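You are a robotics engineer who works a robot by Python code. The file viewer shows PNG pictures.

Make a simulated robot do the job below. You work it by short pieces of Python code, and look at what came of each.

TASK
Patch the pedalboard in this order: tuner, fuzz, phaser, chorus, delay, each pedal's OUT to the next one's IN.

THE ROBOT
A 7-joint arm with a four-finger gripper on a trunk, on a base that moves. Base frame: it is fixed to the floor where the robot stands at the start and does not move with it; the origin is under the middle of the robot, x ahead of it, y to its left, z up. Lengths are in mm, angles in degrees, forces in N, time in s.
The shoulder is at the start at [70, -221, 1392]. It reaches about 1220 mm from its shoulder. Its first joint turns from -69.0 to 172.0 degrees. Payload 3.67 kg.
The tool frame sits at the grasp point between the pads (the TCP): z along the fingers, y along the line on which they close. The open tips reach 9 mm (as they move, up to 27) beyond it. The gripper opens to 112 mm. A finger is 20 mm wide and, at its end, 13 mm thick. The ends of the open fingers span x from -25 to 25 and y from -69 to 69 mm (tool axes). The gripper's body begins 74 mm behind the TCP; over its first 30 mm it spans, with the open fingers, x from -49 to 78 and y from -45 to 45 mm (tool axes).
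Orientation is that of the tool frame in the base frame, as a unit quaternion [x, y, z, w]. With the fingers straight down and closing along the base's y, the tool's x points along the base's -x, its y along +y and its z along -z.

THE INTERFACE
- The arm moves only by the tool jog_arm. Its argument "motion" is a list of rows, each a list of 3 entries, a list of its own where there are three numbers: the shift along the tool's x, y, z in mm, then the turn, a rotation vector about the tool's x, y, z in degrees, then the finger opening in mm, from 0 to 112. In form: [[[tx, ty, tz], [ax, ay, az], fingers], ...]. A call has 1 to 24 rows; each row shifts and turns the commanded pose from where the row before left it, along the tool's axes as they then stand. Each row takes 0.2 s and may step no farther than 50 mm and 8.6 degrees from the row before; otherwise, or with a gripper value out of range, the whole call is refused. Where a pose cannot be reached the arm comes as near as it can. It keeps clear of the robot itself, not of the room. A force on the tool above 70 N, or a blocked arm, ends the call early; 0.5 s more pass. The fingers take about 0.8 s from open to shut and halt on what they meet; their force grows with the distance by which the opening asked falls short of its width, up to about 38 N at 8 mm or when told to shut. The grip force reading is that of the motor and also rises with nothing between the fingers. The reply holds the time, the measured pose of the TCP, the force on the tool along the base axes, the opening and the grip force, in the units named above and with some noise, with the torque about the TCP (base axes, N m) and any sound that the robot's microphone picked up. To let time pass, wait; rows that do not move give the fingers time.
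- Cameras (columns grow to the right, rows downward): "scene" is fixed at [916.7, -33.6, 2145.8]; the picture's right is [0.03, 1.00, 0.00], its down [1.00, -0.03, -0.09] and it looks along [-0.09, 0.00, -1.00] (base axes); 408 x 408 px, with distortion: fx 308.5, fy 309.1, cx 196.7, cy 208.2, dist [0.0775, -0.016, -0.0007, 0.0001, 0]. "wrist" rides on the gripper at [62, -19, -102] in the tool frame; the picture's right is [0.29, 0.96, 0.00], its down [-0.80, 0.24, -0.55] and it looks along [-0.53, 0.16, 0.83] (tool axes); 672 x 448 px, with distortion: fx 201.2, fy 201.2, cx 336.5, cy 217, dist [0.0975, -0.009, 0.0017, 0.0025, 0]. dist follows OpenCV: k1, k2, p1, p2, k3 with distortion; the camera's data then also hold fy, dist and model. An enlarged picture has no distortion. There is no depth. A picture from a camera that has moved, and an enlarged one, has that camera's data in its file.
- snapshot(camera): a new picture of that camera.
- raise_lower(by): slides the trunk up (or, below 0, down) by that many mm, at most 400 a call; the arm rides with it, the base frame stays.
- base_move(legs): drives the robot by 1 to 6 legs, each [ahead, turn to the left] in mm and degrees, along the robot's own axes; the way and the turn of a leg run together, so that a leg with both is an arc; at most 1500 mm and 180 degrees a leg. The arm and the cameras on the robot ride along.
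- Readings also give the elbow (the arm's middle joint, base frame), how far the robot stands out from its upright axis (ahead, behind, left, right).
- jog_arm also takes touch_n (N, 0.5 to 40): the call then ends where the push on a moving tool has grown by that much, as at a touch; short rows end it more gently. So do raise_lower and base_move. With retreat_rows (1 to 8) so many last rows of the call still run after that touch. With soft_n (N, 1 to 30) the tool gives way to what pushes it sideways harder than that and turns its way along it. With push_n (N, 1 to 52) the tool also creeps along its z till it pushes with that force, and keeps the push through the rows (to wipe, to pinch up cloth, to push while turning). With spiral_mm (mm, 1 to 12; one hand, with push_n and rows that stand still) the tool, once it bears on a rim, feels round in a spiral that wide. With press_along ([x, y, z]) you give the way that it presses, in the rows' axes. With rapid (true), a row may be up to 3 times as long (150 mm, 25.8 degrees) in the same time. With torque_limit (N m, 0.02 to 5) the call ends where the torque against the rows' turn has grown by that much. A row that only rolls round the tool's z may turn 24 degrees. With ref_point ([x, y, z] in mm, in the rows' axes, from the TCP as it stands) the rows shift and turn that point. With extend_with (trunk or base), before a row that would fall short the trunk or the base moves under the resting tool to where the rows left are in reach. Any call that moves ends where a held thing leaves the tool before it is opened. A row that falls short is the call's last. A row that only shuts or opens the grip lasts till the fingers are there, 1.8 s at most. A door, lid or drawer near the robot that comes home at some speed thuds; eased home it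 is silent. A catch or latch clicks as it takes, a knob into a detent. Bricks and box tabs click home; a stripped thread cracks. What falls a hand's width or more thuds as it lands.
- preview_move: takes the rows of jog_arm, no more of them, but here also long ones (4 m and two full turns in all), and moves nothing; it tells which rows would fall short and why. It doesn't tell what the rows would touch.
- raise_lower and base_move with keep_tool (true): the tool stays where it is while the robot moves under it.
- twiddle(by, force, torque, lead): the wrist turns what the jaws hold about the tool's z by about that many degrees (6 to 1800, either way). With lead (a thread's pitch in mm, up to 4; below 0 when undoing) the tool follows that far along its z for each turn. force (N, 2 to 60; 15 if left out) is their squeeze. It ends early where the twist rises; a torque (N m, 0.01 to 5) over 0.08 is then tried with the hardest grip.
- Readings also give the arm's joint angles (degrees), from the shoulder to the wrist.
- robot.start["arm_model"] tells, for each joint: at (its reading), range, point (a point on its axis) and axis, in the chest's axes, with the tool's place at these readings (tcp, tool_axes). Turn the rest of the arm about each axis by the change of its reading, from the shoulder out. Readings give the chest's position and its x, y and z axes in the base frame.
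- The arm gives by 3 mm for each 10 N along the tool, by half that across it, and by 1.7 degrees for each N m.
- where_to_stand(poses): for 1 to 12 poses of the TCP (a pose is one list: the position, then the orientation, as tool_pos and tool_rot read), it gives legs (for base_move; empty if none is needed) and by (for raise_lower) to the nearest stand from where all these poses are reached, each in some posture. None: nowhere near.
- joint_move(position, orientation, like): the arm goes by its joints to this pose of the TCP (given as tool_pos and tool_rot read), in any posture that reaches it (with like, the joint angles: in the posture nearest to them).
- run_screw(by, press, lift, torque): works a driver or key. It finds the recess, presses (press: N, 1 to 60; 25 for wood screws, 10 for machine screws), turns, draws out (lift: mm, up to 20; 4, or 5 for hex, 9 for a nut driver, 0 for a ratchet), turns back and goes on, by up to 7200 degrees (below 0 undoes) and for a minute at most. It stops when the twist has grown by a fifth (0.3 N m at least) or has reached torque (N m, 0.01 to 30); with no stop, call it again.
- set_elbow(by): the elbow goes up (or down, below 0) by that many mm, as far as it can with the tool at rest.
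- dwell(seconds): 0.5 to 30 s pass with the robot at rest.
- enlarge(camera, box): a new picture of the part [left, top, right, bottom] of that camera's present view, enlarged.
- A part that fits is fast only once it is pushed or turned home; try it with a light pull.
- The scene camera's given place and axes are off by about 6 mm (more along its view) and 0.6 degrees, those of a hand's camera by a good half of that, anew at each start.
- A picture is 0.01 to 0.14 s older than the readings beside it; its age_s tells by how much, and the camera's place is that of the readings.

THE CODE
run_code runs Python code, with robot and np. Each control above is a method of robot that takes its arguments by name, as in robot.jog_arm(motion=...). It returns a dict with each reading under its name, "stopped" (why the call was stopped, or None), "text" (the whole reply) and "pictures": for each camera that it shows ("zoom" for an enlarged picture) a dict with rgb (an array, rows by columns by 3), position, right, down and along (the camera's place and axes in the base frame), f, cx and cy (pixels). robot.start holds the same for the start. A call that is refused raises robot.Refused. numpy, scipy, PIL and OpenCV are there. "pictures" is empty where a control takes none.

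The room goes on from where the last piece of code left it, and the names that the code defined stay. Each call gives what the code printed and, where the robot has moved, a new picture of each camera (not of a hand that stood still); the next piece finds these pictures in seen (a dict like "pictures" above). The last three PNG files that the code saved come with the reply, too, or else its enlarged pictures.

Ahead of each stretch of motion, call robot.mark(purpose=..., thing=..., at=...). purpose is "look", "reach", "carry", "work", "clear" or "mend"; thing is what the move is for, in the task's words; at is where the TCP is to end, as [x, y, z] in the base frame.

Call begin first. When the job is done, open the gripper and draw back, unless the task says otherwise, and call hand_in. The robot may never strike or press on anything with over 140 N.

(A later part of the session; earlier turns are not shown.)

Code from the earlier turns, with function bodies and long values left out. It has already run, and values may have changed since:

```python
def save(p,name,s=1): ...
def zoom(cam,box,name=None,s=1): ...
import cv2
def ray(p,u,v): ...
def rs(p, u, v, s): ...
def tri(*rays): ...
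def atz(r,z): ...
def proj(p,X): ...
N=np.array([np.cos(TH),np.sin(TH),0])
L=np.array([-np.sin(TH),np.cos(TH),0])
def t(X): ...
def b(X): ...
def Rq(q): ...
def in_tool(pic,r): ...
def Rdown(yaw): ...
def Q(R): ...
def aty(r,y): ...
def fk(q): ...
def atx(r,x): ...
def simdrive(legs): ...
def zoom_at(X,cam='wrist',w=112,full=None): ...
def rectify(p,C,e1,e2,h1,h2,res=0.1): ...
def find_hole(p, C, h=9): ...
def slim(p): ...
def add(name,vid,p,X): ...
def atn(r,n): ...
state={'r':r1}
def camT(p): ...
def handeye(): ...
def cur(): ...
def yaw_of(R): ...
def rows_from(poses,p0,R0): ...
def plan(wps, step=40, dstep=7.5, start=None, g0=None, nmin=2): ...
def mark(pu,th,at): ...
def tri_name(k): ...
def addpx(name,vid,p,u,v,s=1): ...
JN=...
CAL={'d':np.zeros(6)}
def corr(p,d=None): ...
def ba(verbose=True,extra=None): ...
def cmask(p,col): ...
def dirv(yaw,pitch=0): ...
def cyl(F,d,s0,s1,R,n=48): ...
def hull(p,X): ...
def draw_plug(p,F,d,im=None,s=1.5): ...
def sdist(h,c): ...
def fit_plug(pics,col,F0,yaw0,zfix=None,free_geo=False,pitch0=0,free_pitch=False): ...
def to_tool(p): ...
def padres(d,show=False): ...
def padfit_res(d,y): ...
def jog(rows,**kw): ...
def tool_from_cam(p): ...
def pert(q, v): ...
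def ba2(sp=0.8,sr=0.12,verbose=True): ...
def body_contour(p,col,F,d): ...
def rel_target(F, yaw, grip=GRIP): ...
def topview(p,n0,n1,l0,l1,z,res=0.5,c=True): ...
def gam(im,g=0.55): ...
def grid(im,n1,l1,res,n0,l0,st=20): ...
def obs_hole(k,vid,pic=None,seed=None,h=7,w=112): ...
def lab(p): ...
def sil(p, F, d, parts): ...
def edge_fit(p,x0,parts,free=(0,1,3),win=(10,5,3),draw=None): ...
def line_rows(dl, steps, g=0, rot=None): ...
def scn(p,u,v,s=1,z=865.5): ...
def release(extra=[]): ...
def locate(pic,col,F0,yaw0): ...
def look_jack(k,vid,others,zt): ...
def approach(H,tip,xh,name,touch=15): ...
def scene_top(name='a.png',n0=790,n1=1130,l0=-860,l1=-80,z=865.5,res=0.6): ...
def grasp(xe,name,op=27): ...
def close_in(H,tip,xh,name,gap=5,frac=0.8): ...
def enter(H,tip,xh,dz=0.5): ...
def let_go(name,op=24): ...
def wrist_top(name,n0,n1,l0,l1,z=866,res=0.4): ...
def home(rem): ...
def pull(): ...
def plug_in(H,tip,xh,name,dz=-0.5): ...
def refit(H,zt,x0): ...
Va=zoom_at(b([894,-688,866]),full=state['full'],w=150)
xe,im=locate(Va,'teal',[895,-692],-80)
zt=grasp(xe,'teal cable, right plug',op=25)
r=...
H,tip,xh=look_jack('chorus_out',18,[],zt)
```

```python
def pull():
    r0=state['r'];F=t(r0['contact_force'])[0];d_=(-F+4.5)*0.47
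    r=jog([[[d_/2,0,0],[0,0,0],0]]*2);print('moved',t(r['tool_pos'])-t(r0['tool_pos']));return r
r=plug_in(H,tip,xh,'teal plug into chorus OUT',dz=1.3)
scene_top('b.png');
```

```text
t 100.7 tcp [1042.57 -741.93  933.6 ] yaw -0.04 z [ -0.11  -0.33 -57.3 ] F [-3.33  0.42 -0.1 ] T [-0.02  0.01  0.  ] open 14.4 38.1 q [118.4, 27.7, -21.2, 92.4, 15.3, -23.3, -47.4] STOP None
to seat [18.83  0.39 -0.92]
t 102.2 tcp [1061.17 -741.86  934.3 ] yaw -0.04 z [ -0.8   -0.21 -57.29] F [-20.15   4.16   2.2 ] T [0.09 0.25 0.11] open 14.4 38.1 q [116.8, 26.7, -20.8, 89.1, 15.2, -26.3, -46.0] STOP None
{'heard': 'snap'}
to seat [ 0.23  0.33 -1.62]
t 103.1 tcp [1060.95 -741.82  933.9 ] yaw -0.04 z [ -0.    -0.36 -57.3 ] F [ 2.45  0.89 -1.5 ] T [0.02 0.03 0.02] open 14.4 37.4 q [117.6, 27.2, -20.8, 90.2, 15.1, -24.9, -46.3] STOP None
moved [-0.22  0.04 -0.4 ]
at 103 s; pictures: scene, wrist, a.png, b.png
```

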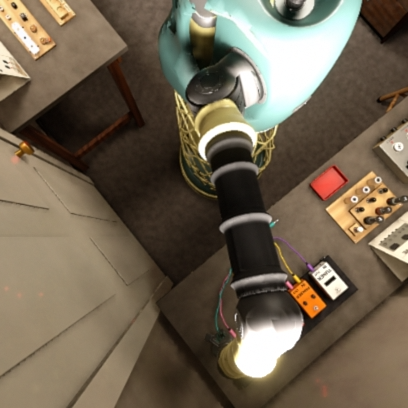

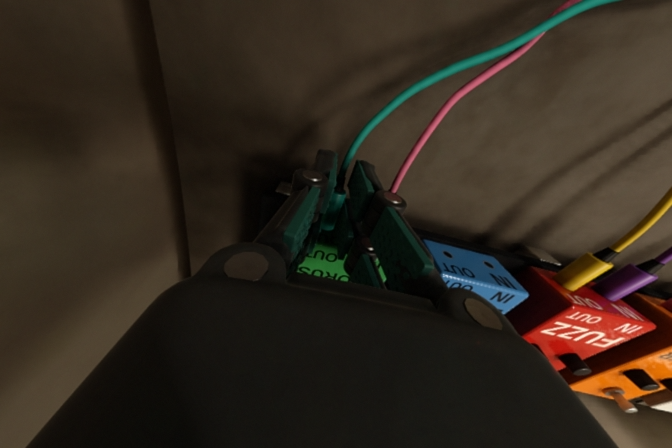

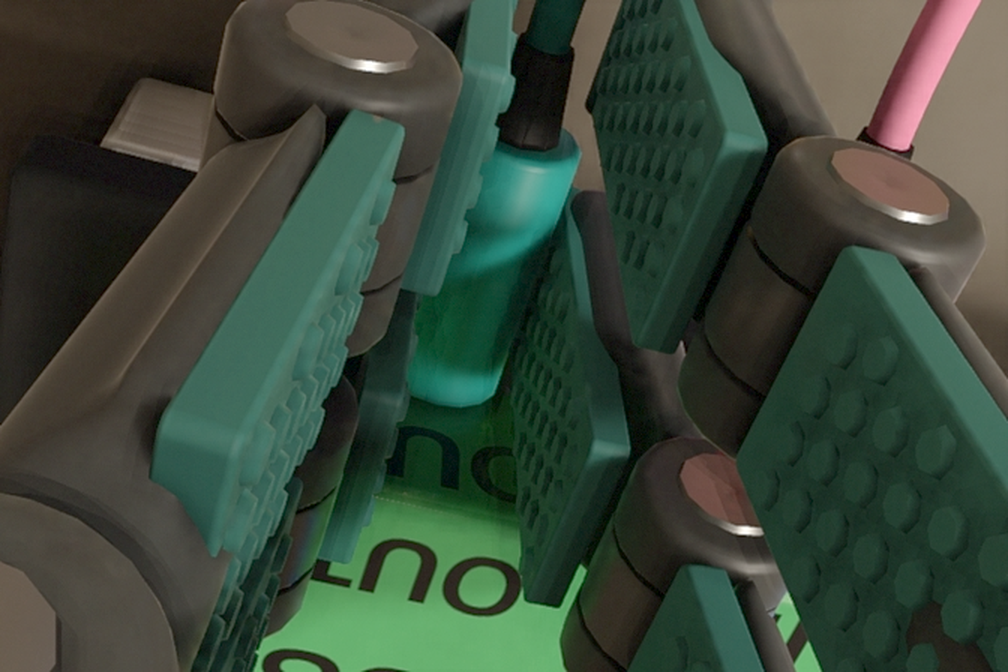

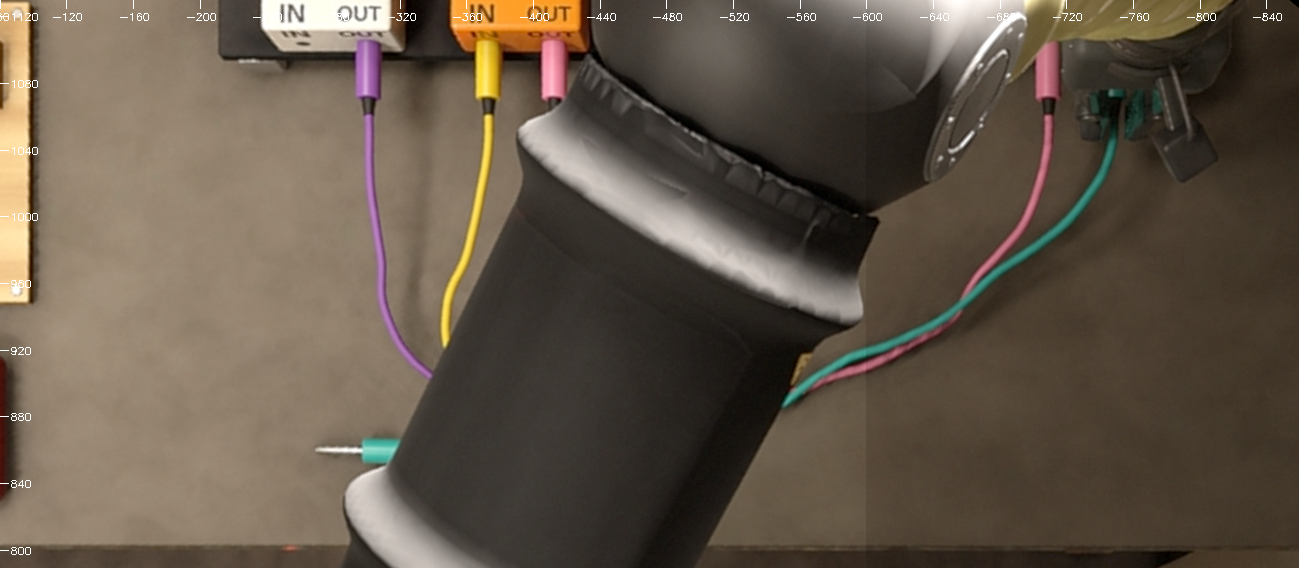

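```python
r=let_go('teal plug in chorus OUT')
mark('reach','teal cable, left plug',[859,-326,888])
rows=plan([([1052,-740,975],Rdown(3),26),([955,-535,985],Rdown(45),30),([865,-342,955],Rdown(85),30),([859,-326,927],Rdown(88.5),30)],g0=24)
pv=robot.preview_move(motion=rows)['text'];print(pv);assert 'every row' in pv
r=jog(rows)
Va=zoom_at(b([859,-303,866]),full=state['full'],w=150)
xe,im=locate(Va,'teal',[859.5,-298],88.5);save(im,'a.png')
wrist_top('b.png',800,940,-420,-250,res=0.25)
scene_top('c.png');
```

```text
t 104.3 tcp [1058.43 -742.15  943.2 ] yaw -0.26 z [ -0.22  -0.29 -57.3 ] F [ 0.7   0.09 -0.5 ] T [ 0.02 -0.01  0.  ] open 23.8 0.1 q [118.7, 26.6, -21.7, 90.9, 16.1, -25.5, -47.0] STOP None
every row is in reach
t 107.5 tcp [ 858.28 -327.12  925.  ] yaw 88.55 z [ -0.05   0.1  -57.3 ] F [ 0.34 -0.38 -0.5 ] T [-0.01  0.01  0.01] open 29.1 0.0 q [119.9, -2.1, -1.5, 133.9, -10.1, 14.1, -77.4] STOP None
plug teal front [ 861.14 -298.67  866.  ] yaw 88.39 pitch 0.00 R 7.00 Lb 30.00 inliers 0.91
edge fit [ 861.09 -298.56  866.     88.73    0.      7.12    2.95] inl 1.00
in tool [-29.82  -2.81  59.89] dyaw 0.16 cam tool [ 857.6  -328.46  925.82]
at 108 s; pictures: scene, wrist, a.png, b.png, c.png
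```

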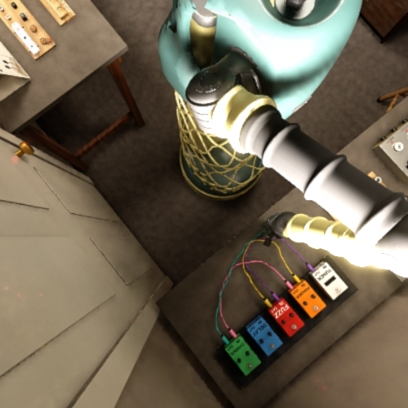

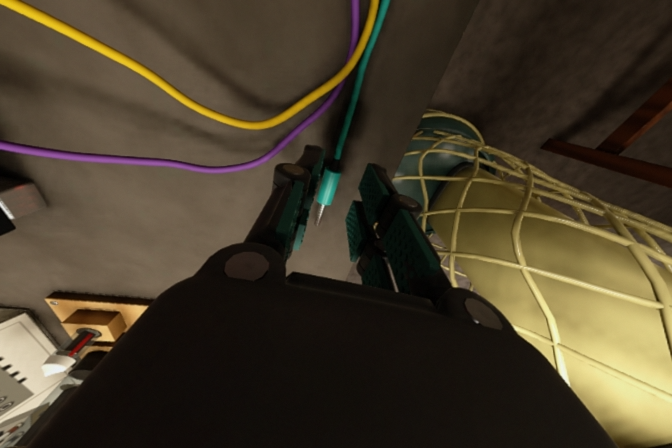

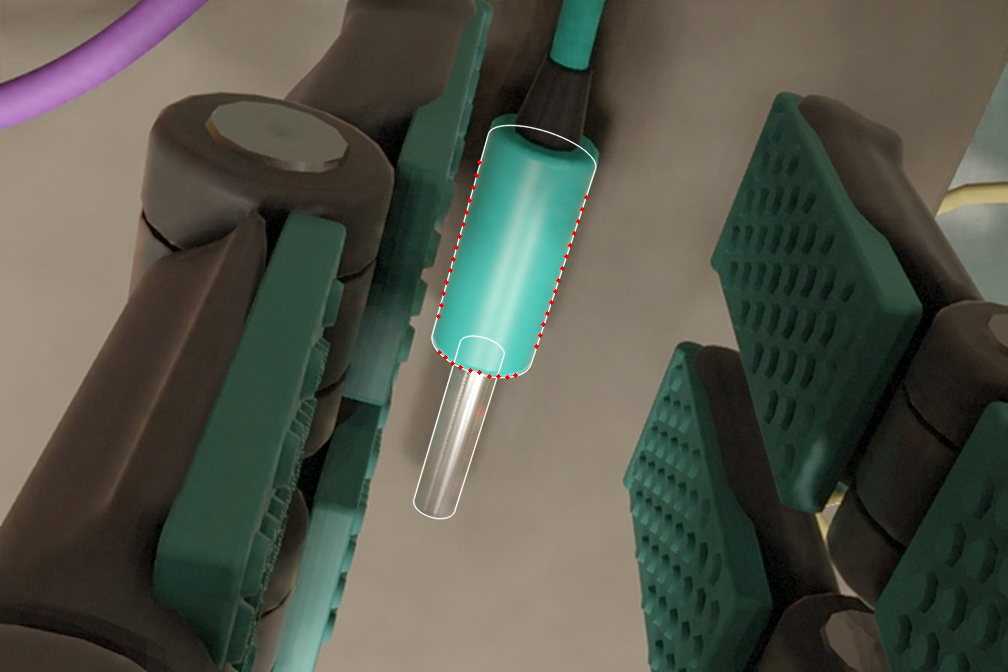

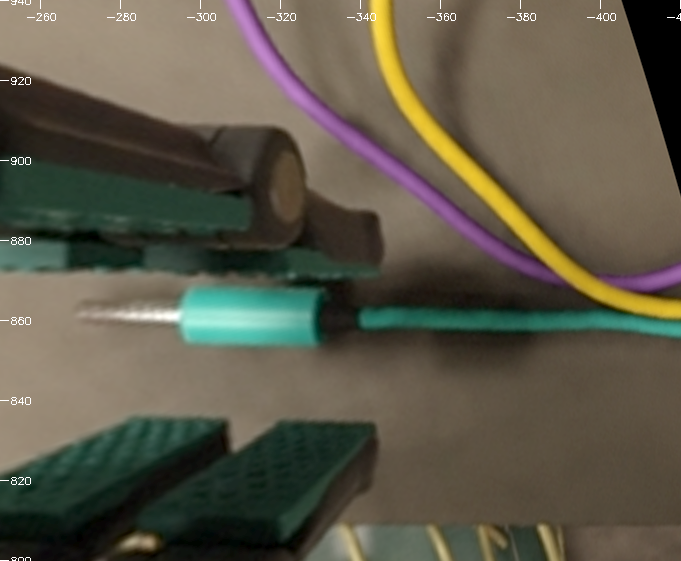

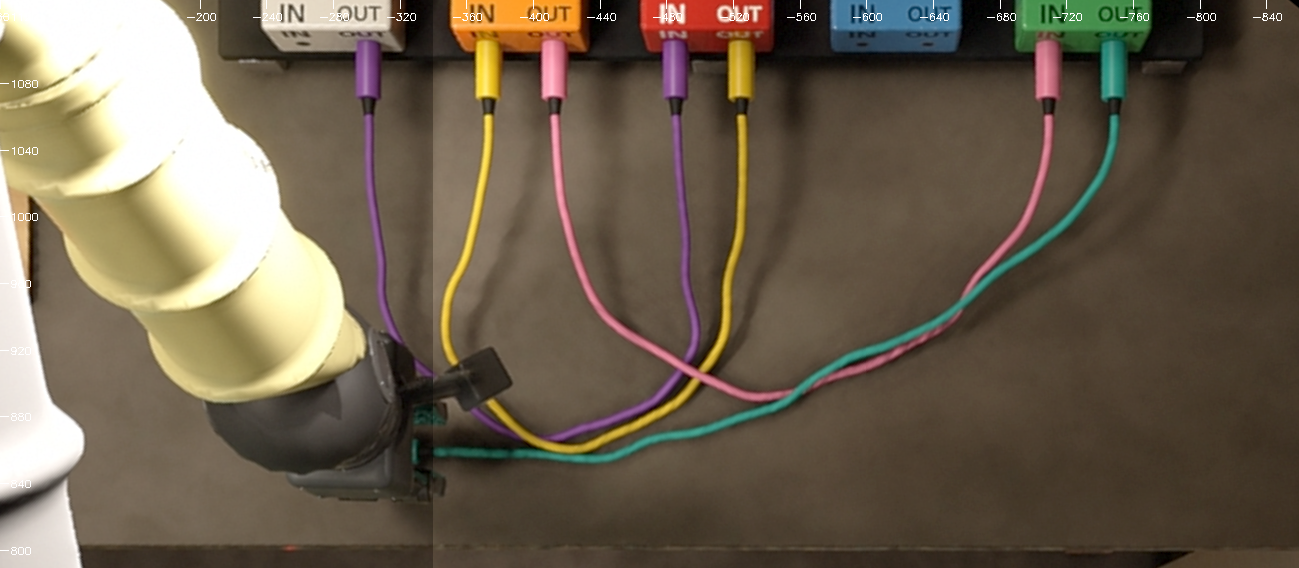

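```python
zt=grasp(xe,'teal cable, left plug',op=24)
mark('carry','teal cable plug to delay IN',[1063,-597,933])
r=jog(plan([([862,-333,935],Rdown(84),0),([930,-440,980],Rdown(50),0),([1005,-580,972],Rdown(8),0),([1022,-597,934],Rdown(0),0)],g0=0,step=32))
H,tip,xh=look_jack('delay_in',19,[],zt)
scene_top('c.png');
```

```text
t 109.8 tcp [ 859.2  -325.43  890.  ] yaw 88.65 z [  0.2   -0.16 -57.3 ] F [ 0.38  0.34 -0.3 ] T [-0.03  0.02  0.  ] open 14.3 37.8 q [115.4, -2.5, -1.3, 131.1, -7.7, 16.0, -79.2] STOP None
{'mean force': [0.01, -0.1, -0.07]}
cam tool [ 860.7  -323.31  891.09] z_tool 25.085861363990603
t 113.0 tcp [1024.66 -596.87  934.9 ] yaw 0.10 z [  0.11  -0.04 -57.3 ] F [-0.23  0.68 -0.4 ] T [-0.05 -0.01 -0.05] open 14.3 37.6 q [120.9, 18.9, -16.4, 106.2, 20.5, -13.7, -44.1] STOP None
delay_in [1091.04 -596.1   908.01] r 3.71
cost 46.36375608047322 n 118 cal [-1.59  0.98 -2.59 -0.23  0.47  0.13] sd [0.25 0.72 1.11 0.1  0.09 0.05] tool [ 0.14 -1.7  -2.7 ] pads [24.94  4.9  -0.   10.02 27.68]
n,z,slope,l0,s,p [1091.1   909.28    1.24 -272.51   38.06  108.12] [0.38 1.36 1.16 0.47 0.11 0.16]
edge fit [1050.71 -596.25  909.46    0.54    0.      7.      2.95] inl 0.97
held [-27.7    0.28  25.09] dyaw 0.45 tool [1022.92 -596.56  934.45] yaw 0.09 pv [ 0.52 -0.51  0.44  0.01 -0.05 -0.03]
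hole [1090.46 -596.2   908.59] tip [1078.7  -595.99  909.46] hole-tip [11.75 -0.21 -0.87]
at 113 s; pictures: scene, wrist, a.png, b.png, c.png
```

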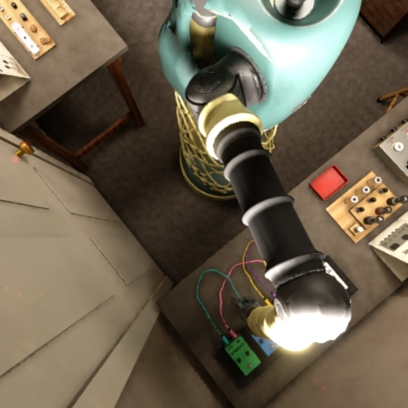

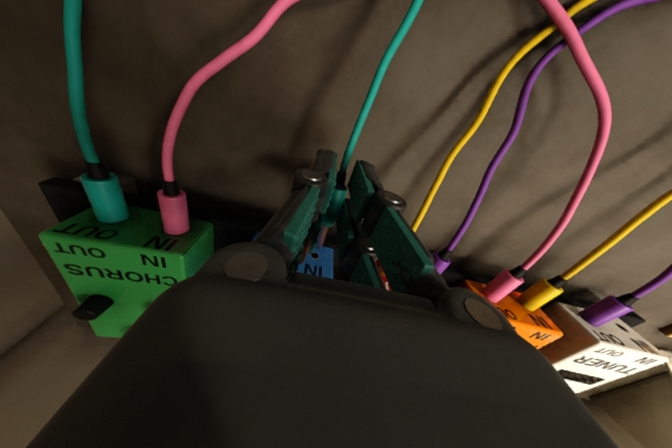

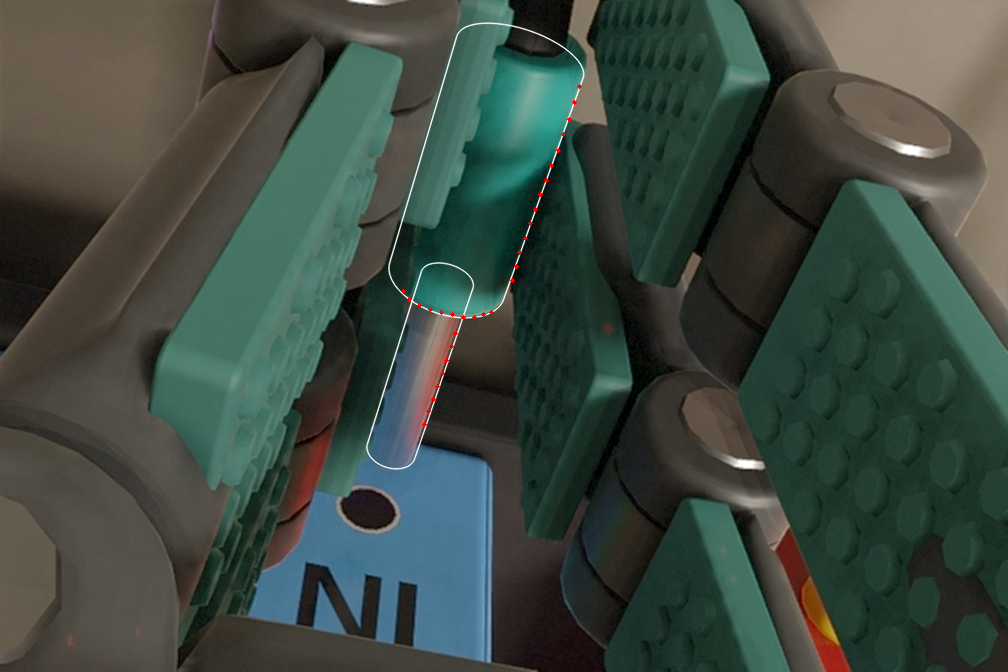

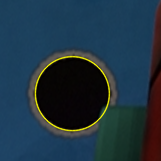

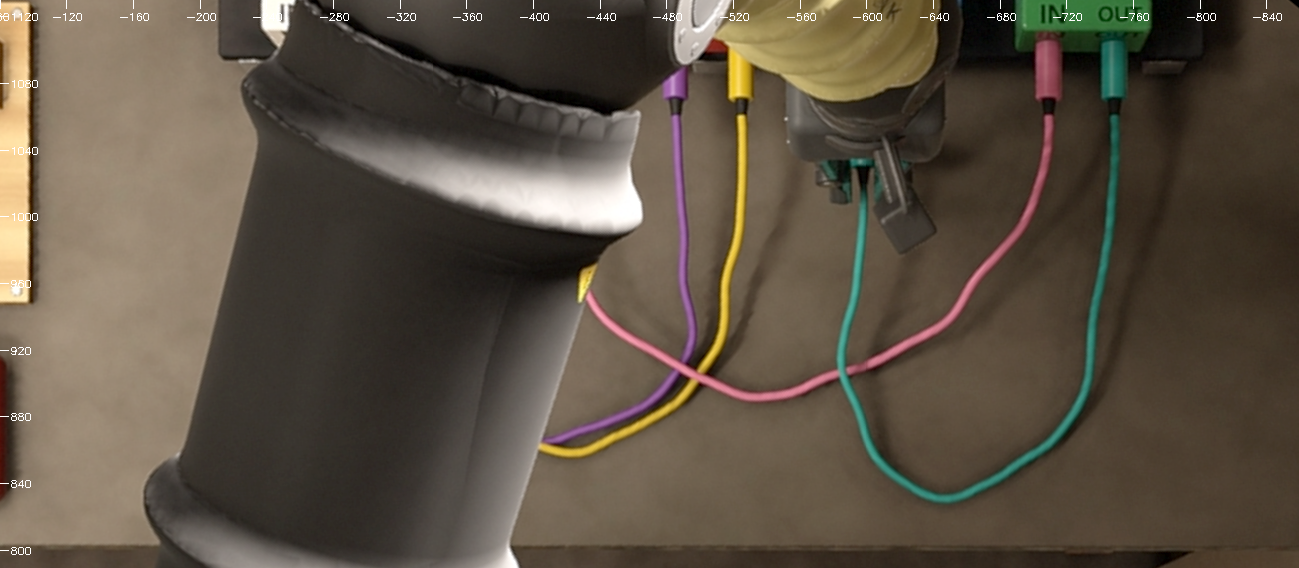

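```python
r=plug_in(H,tip,xh,'teal plug into delay IN',dz=0.5)
```

```text
t 114.6 tcp [1044.85 -596.38  934.  ] yaw 0.10 z [  0.    0.  -57.3] F [-4.44 -1.5   1.2 ] T [-0.06  0.06 -0.13] open 14.3 37.6 q [119.8, 17.7, -16.3, 103.3, 20.7, -16.1, -42.7] STOP None
to seat [19.57 -0.69  0.53]
t 116.1 tcp [1064.19 -596.01  934.1 ] yaw 0.10 z [ -0.65   0.22 -57.3 ] F [-22.84   0.17   6.1 ] T [0.02 0.25 0.01] open 14.3 37.9 q [118.3, 16.0, -16.7, 100.0, 22.2, -19.4, -42.7] STOP None
{'heard': 'snap'}
to seat [ 0.22 -1.06  0.43]
t 117.0 tcp [1063.12 -596.58  934.8 ] yaw -0.04 z [  0.33  -0.11 -57.3 ] F [ 6.69 -0.99  0.  ] T [-0.02 -0.09 -0.07] open 14.3 38.1 q [118.9, 16.7, -16.3, 101.2, 22.1, -17.4, -43.1] STOP None
moved [-1.07 -0.57  0.7 ]
at 117 s; pictures: scene, wrist, a.png
```

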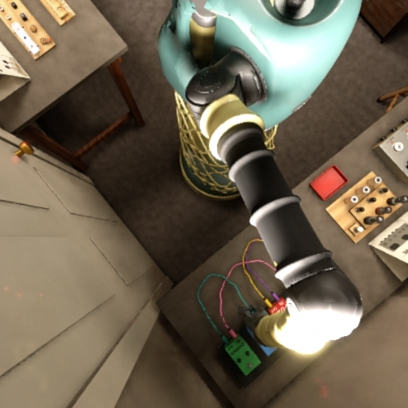

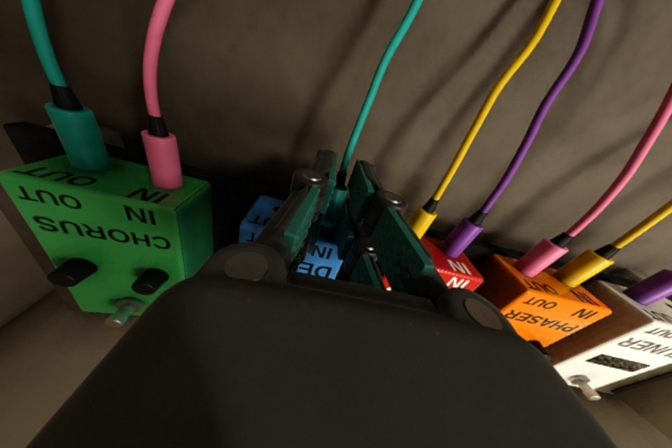

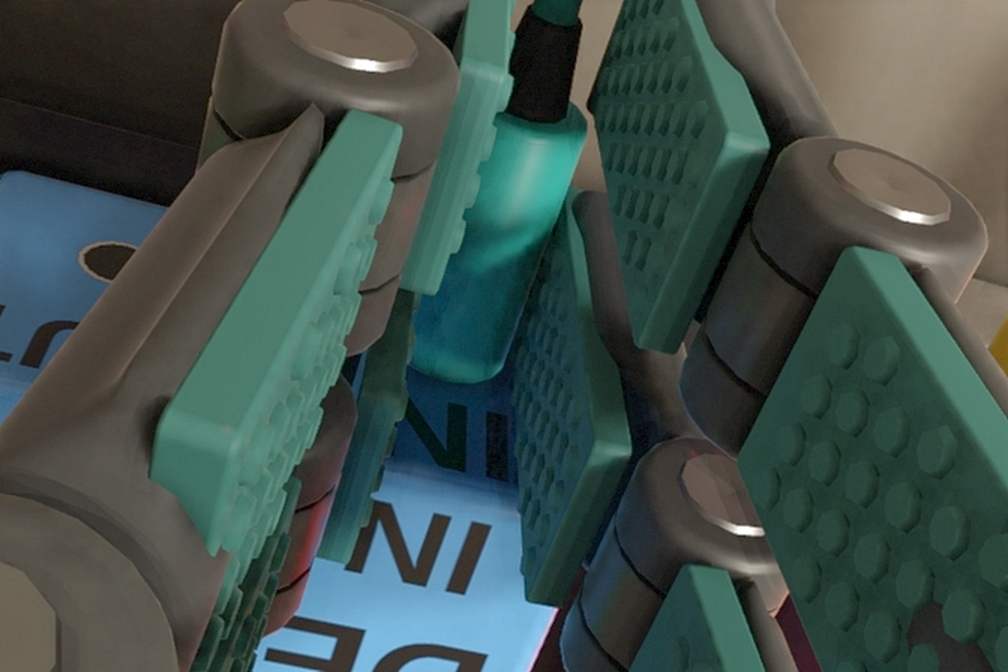

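```python
r=let_go('teal plug in delay IN')
mark('clear','pedalboard',[960,-545,1100])
r=jog(plan([([1050,-594,985],Rdown(0),28),([960,-545,1100],Rdown(0),112)],g0=24))
ims=[]
for k in JN:
    X=CAL['P'][k];p_=zoom_at(X-15*N,full=state['full'],w=112)
    im=rectify(corr(p_),X-20*N,-L,-N,16,34,0.17)[0];im=gam(im,0.65).copy();cv2.putText(im,k,(3,14),0,0.5,(255,255,255));ims.append(im)
save(np.vstack([np.hstack(ims[:5]),np.hstack(ims[5:])]),'a.png')
save(gam(zoom('wrist',[130,110,480,300])['rgb'],.7),'b.png',1.5)
scene_top('c.png',n1=1260);
```

```text
t 118.0 tcp [1062.85 -596.11  942.8 ] yaw 0.21 z [ -0.04   0.25 -57.3 ] F [-0.64 -0.01  1.1 ] T [0. 0. 0.] open 24.0 0.1 q [119.7, 16.6, -16.8, 101.3, 21.8, -18.8, -42.9] STOP None
t 119.6 tcp [ 960.93 -543.75 1099.6 ] yaw -0.04 z [ -0.04  -0.11 -57.3 ] F [-0.96 -0.27 -0.2 ] T [-0.02  0.    0.  ] open 112.0 0.1 q [140.6, 9.6, -22.2, 123.0, 22.0, -18.3, -43.7] STOP None
at 120 s; pictures: scene, wrist, a.png, b.png, c.png
```

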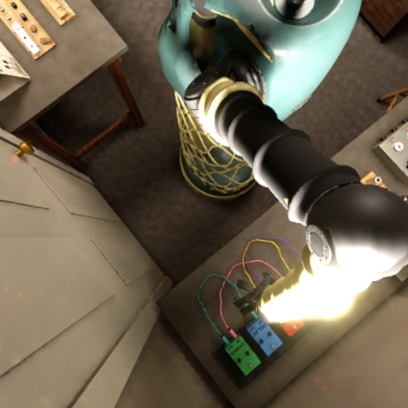

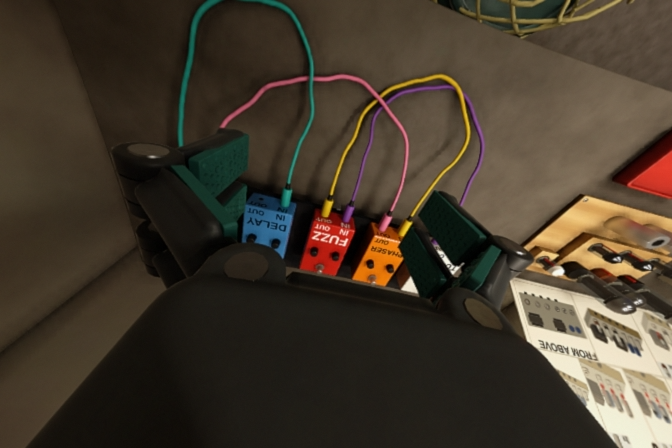

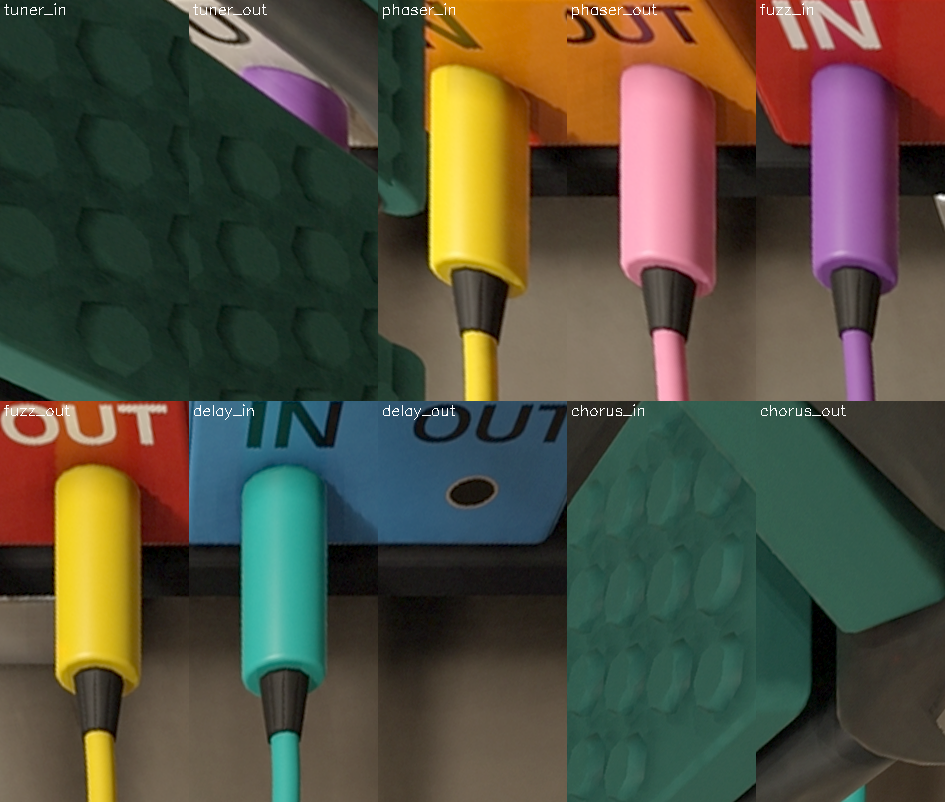

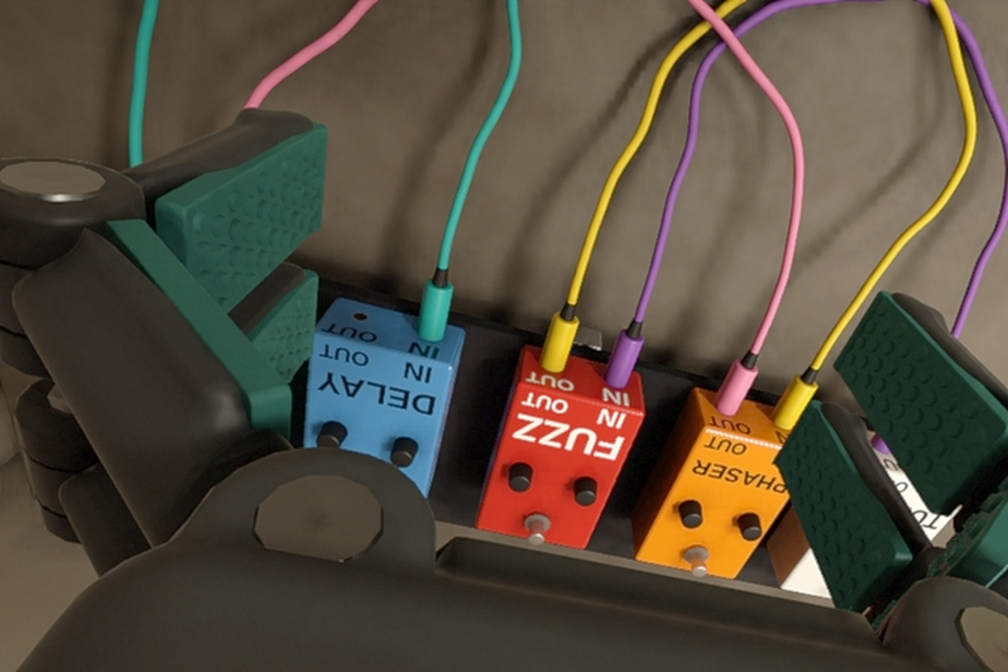

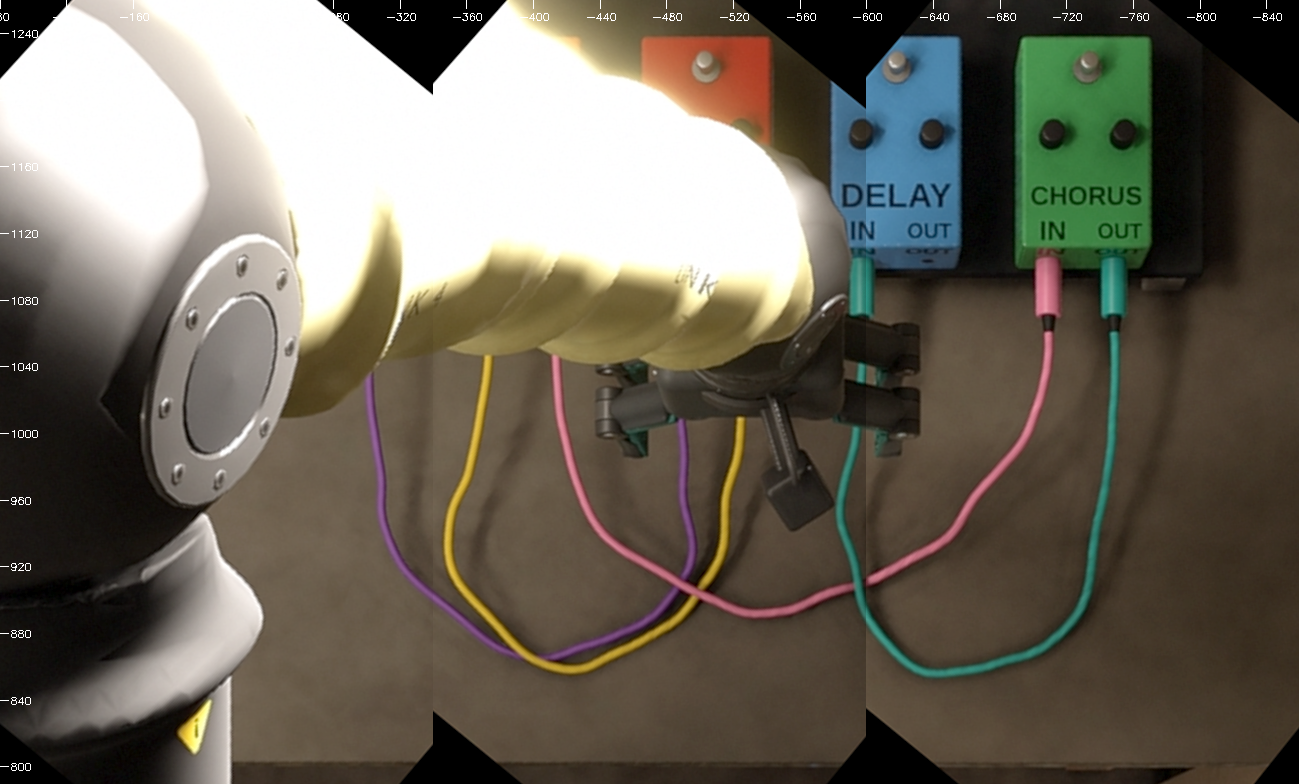

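Request:
hand_in()

```text
Handed in.
```

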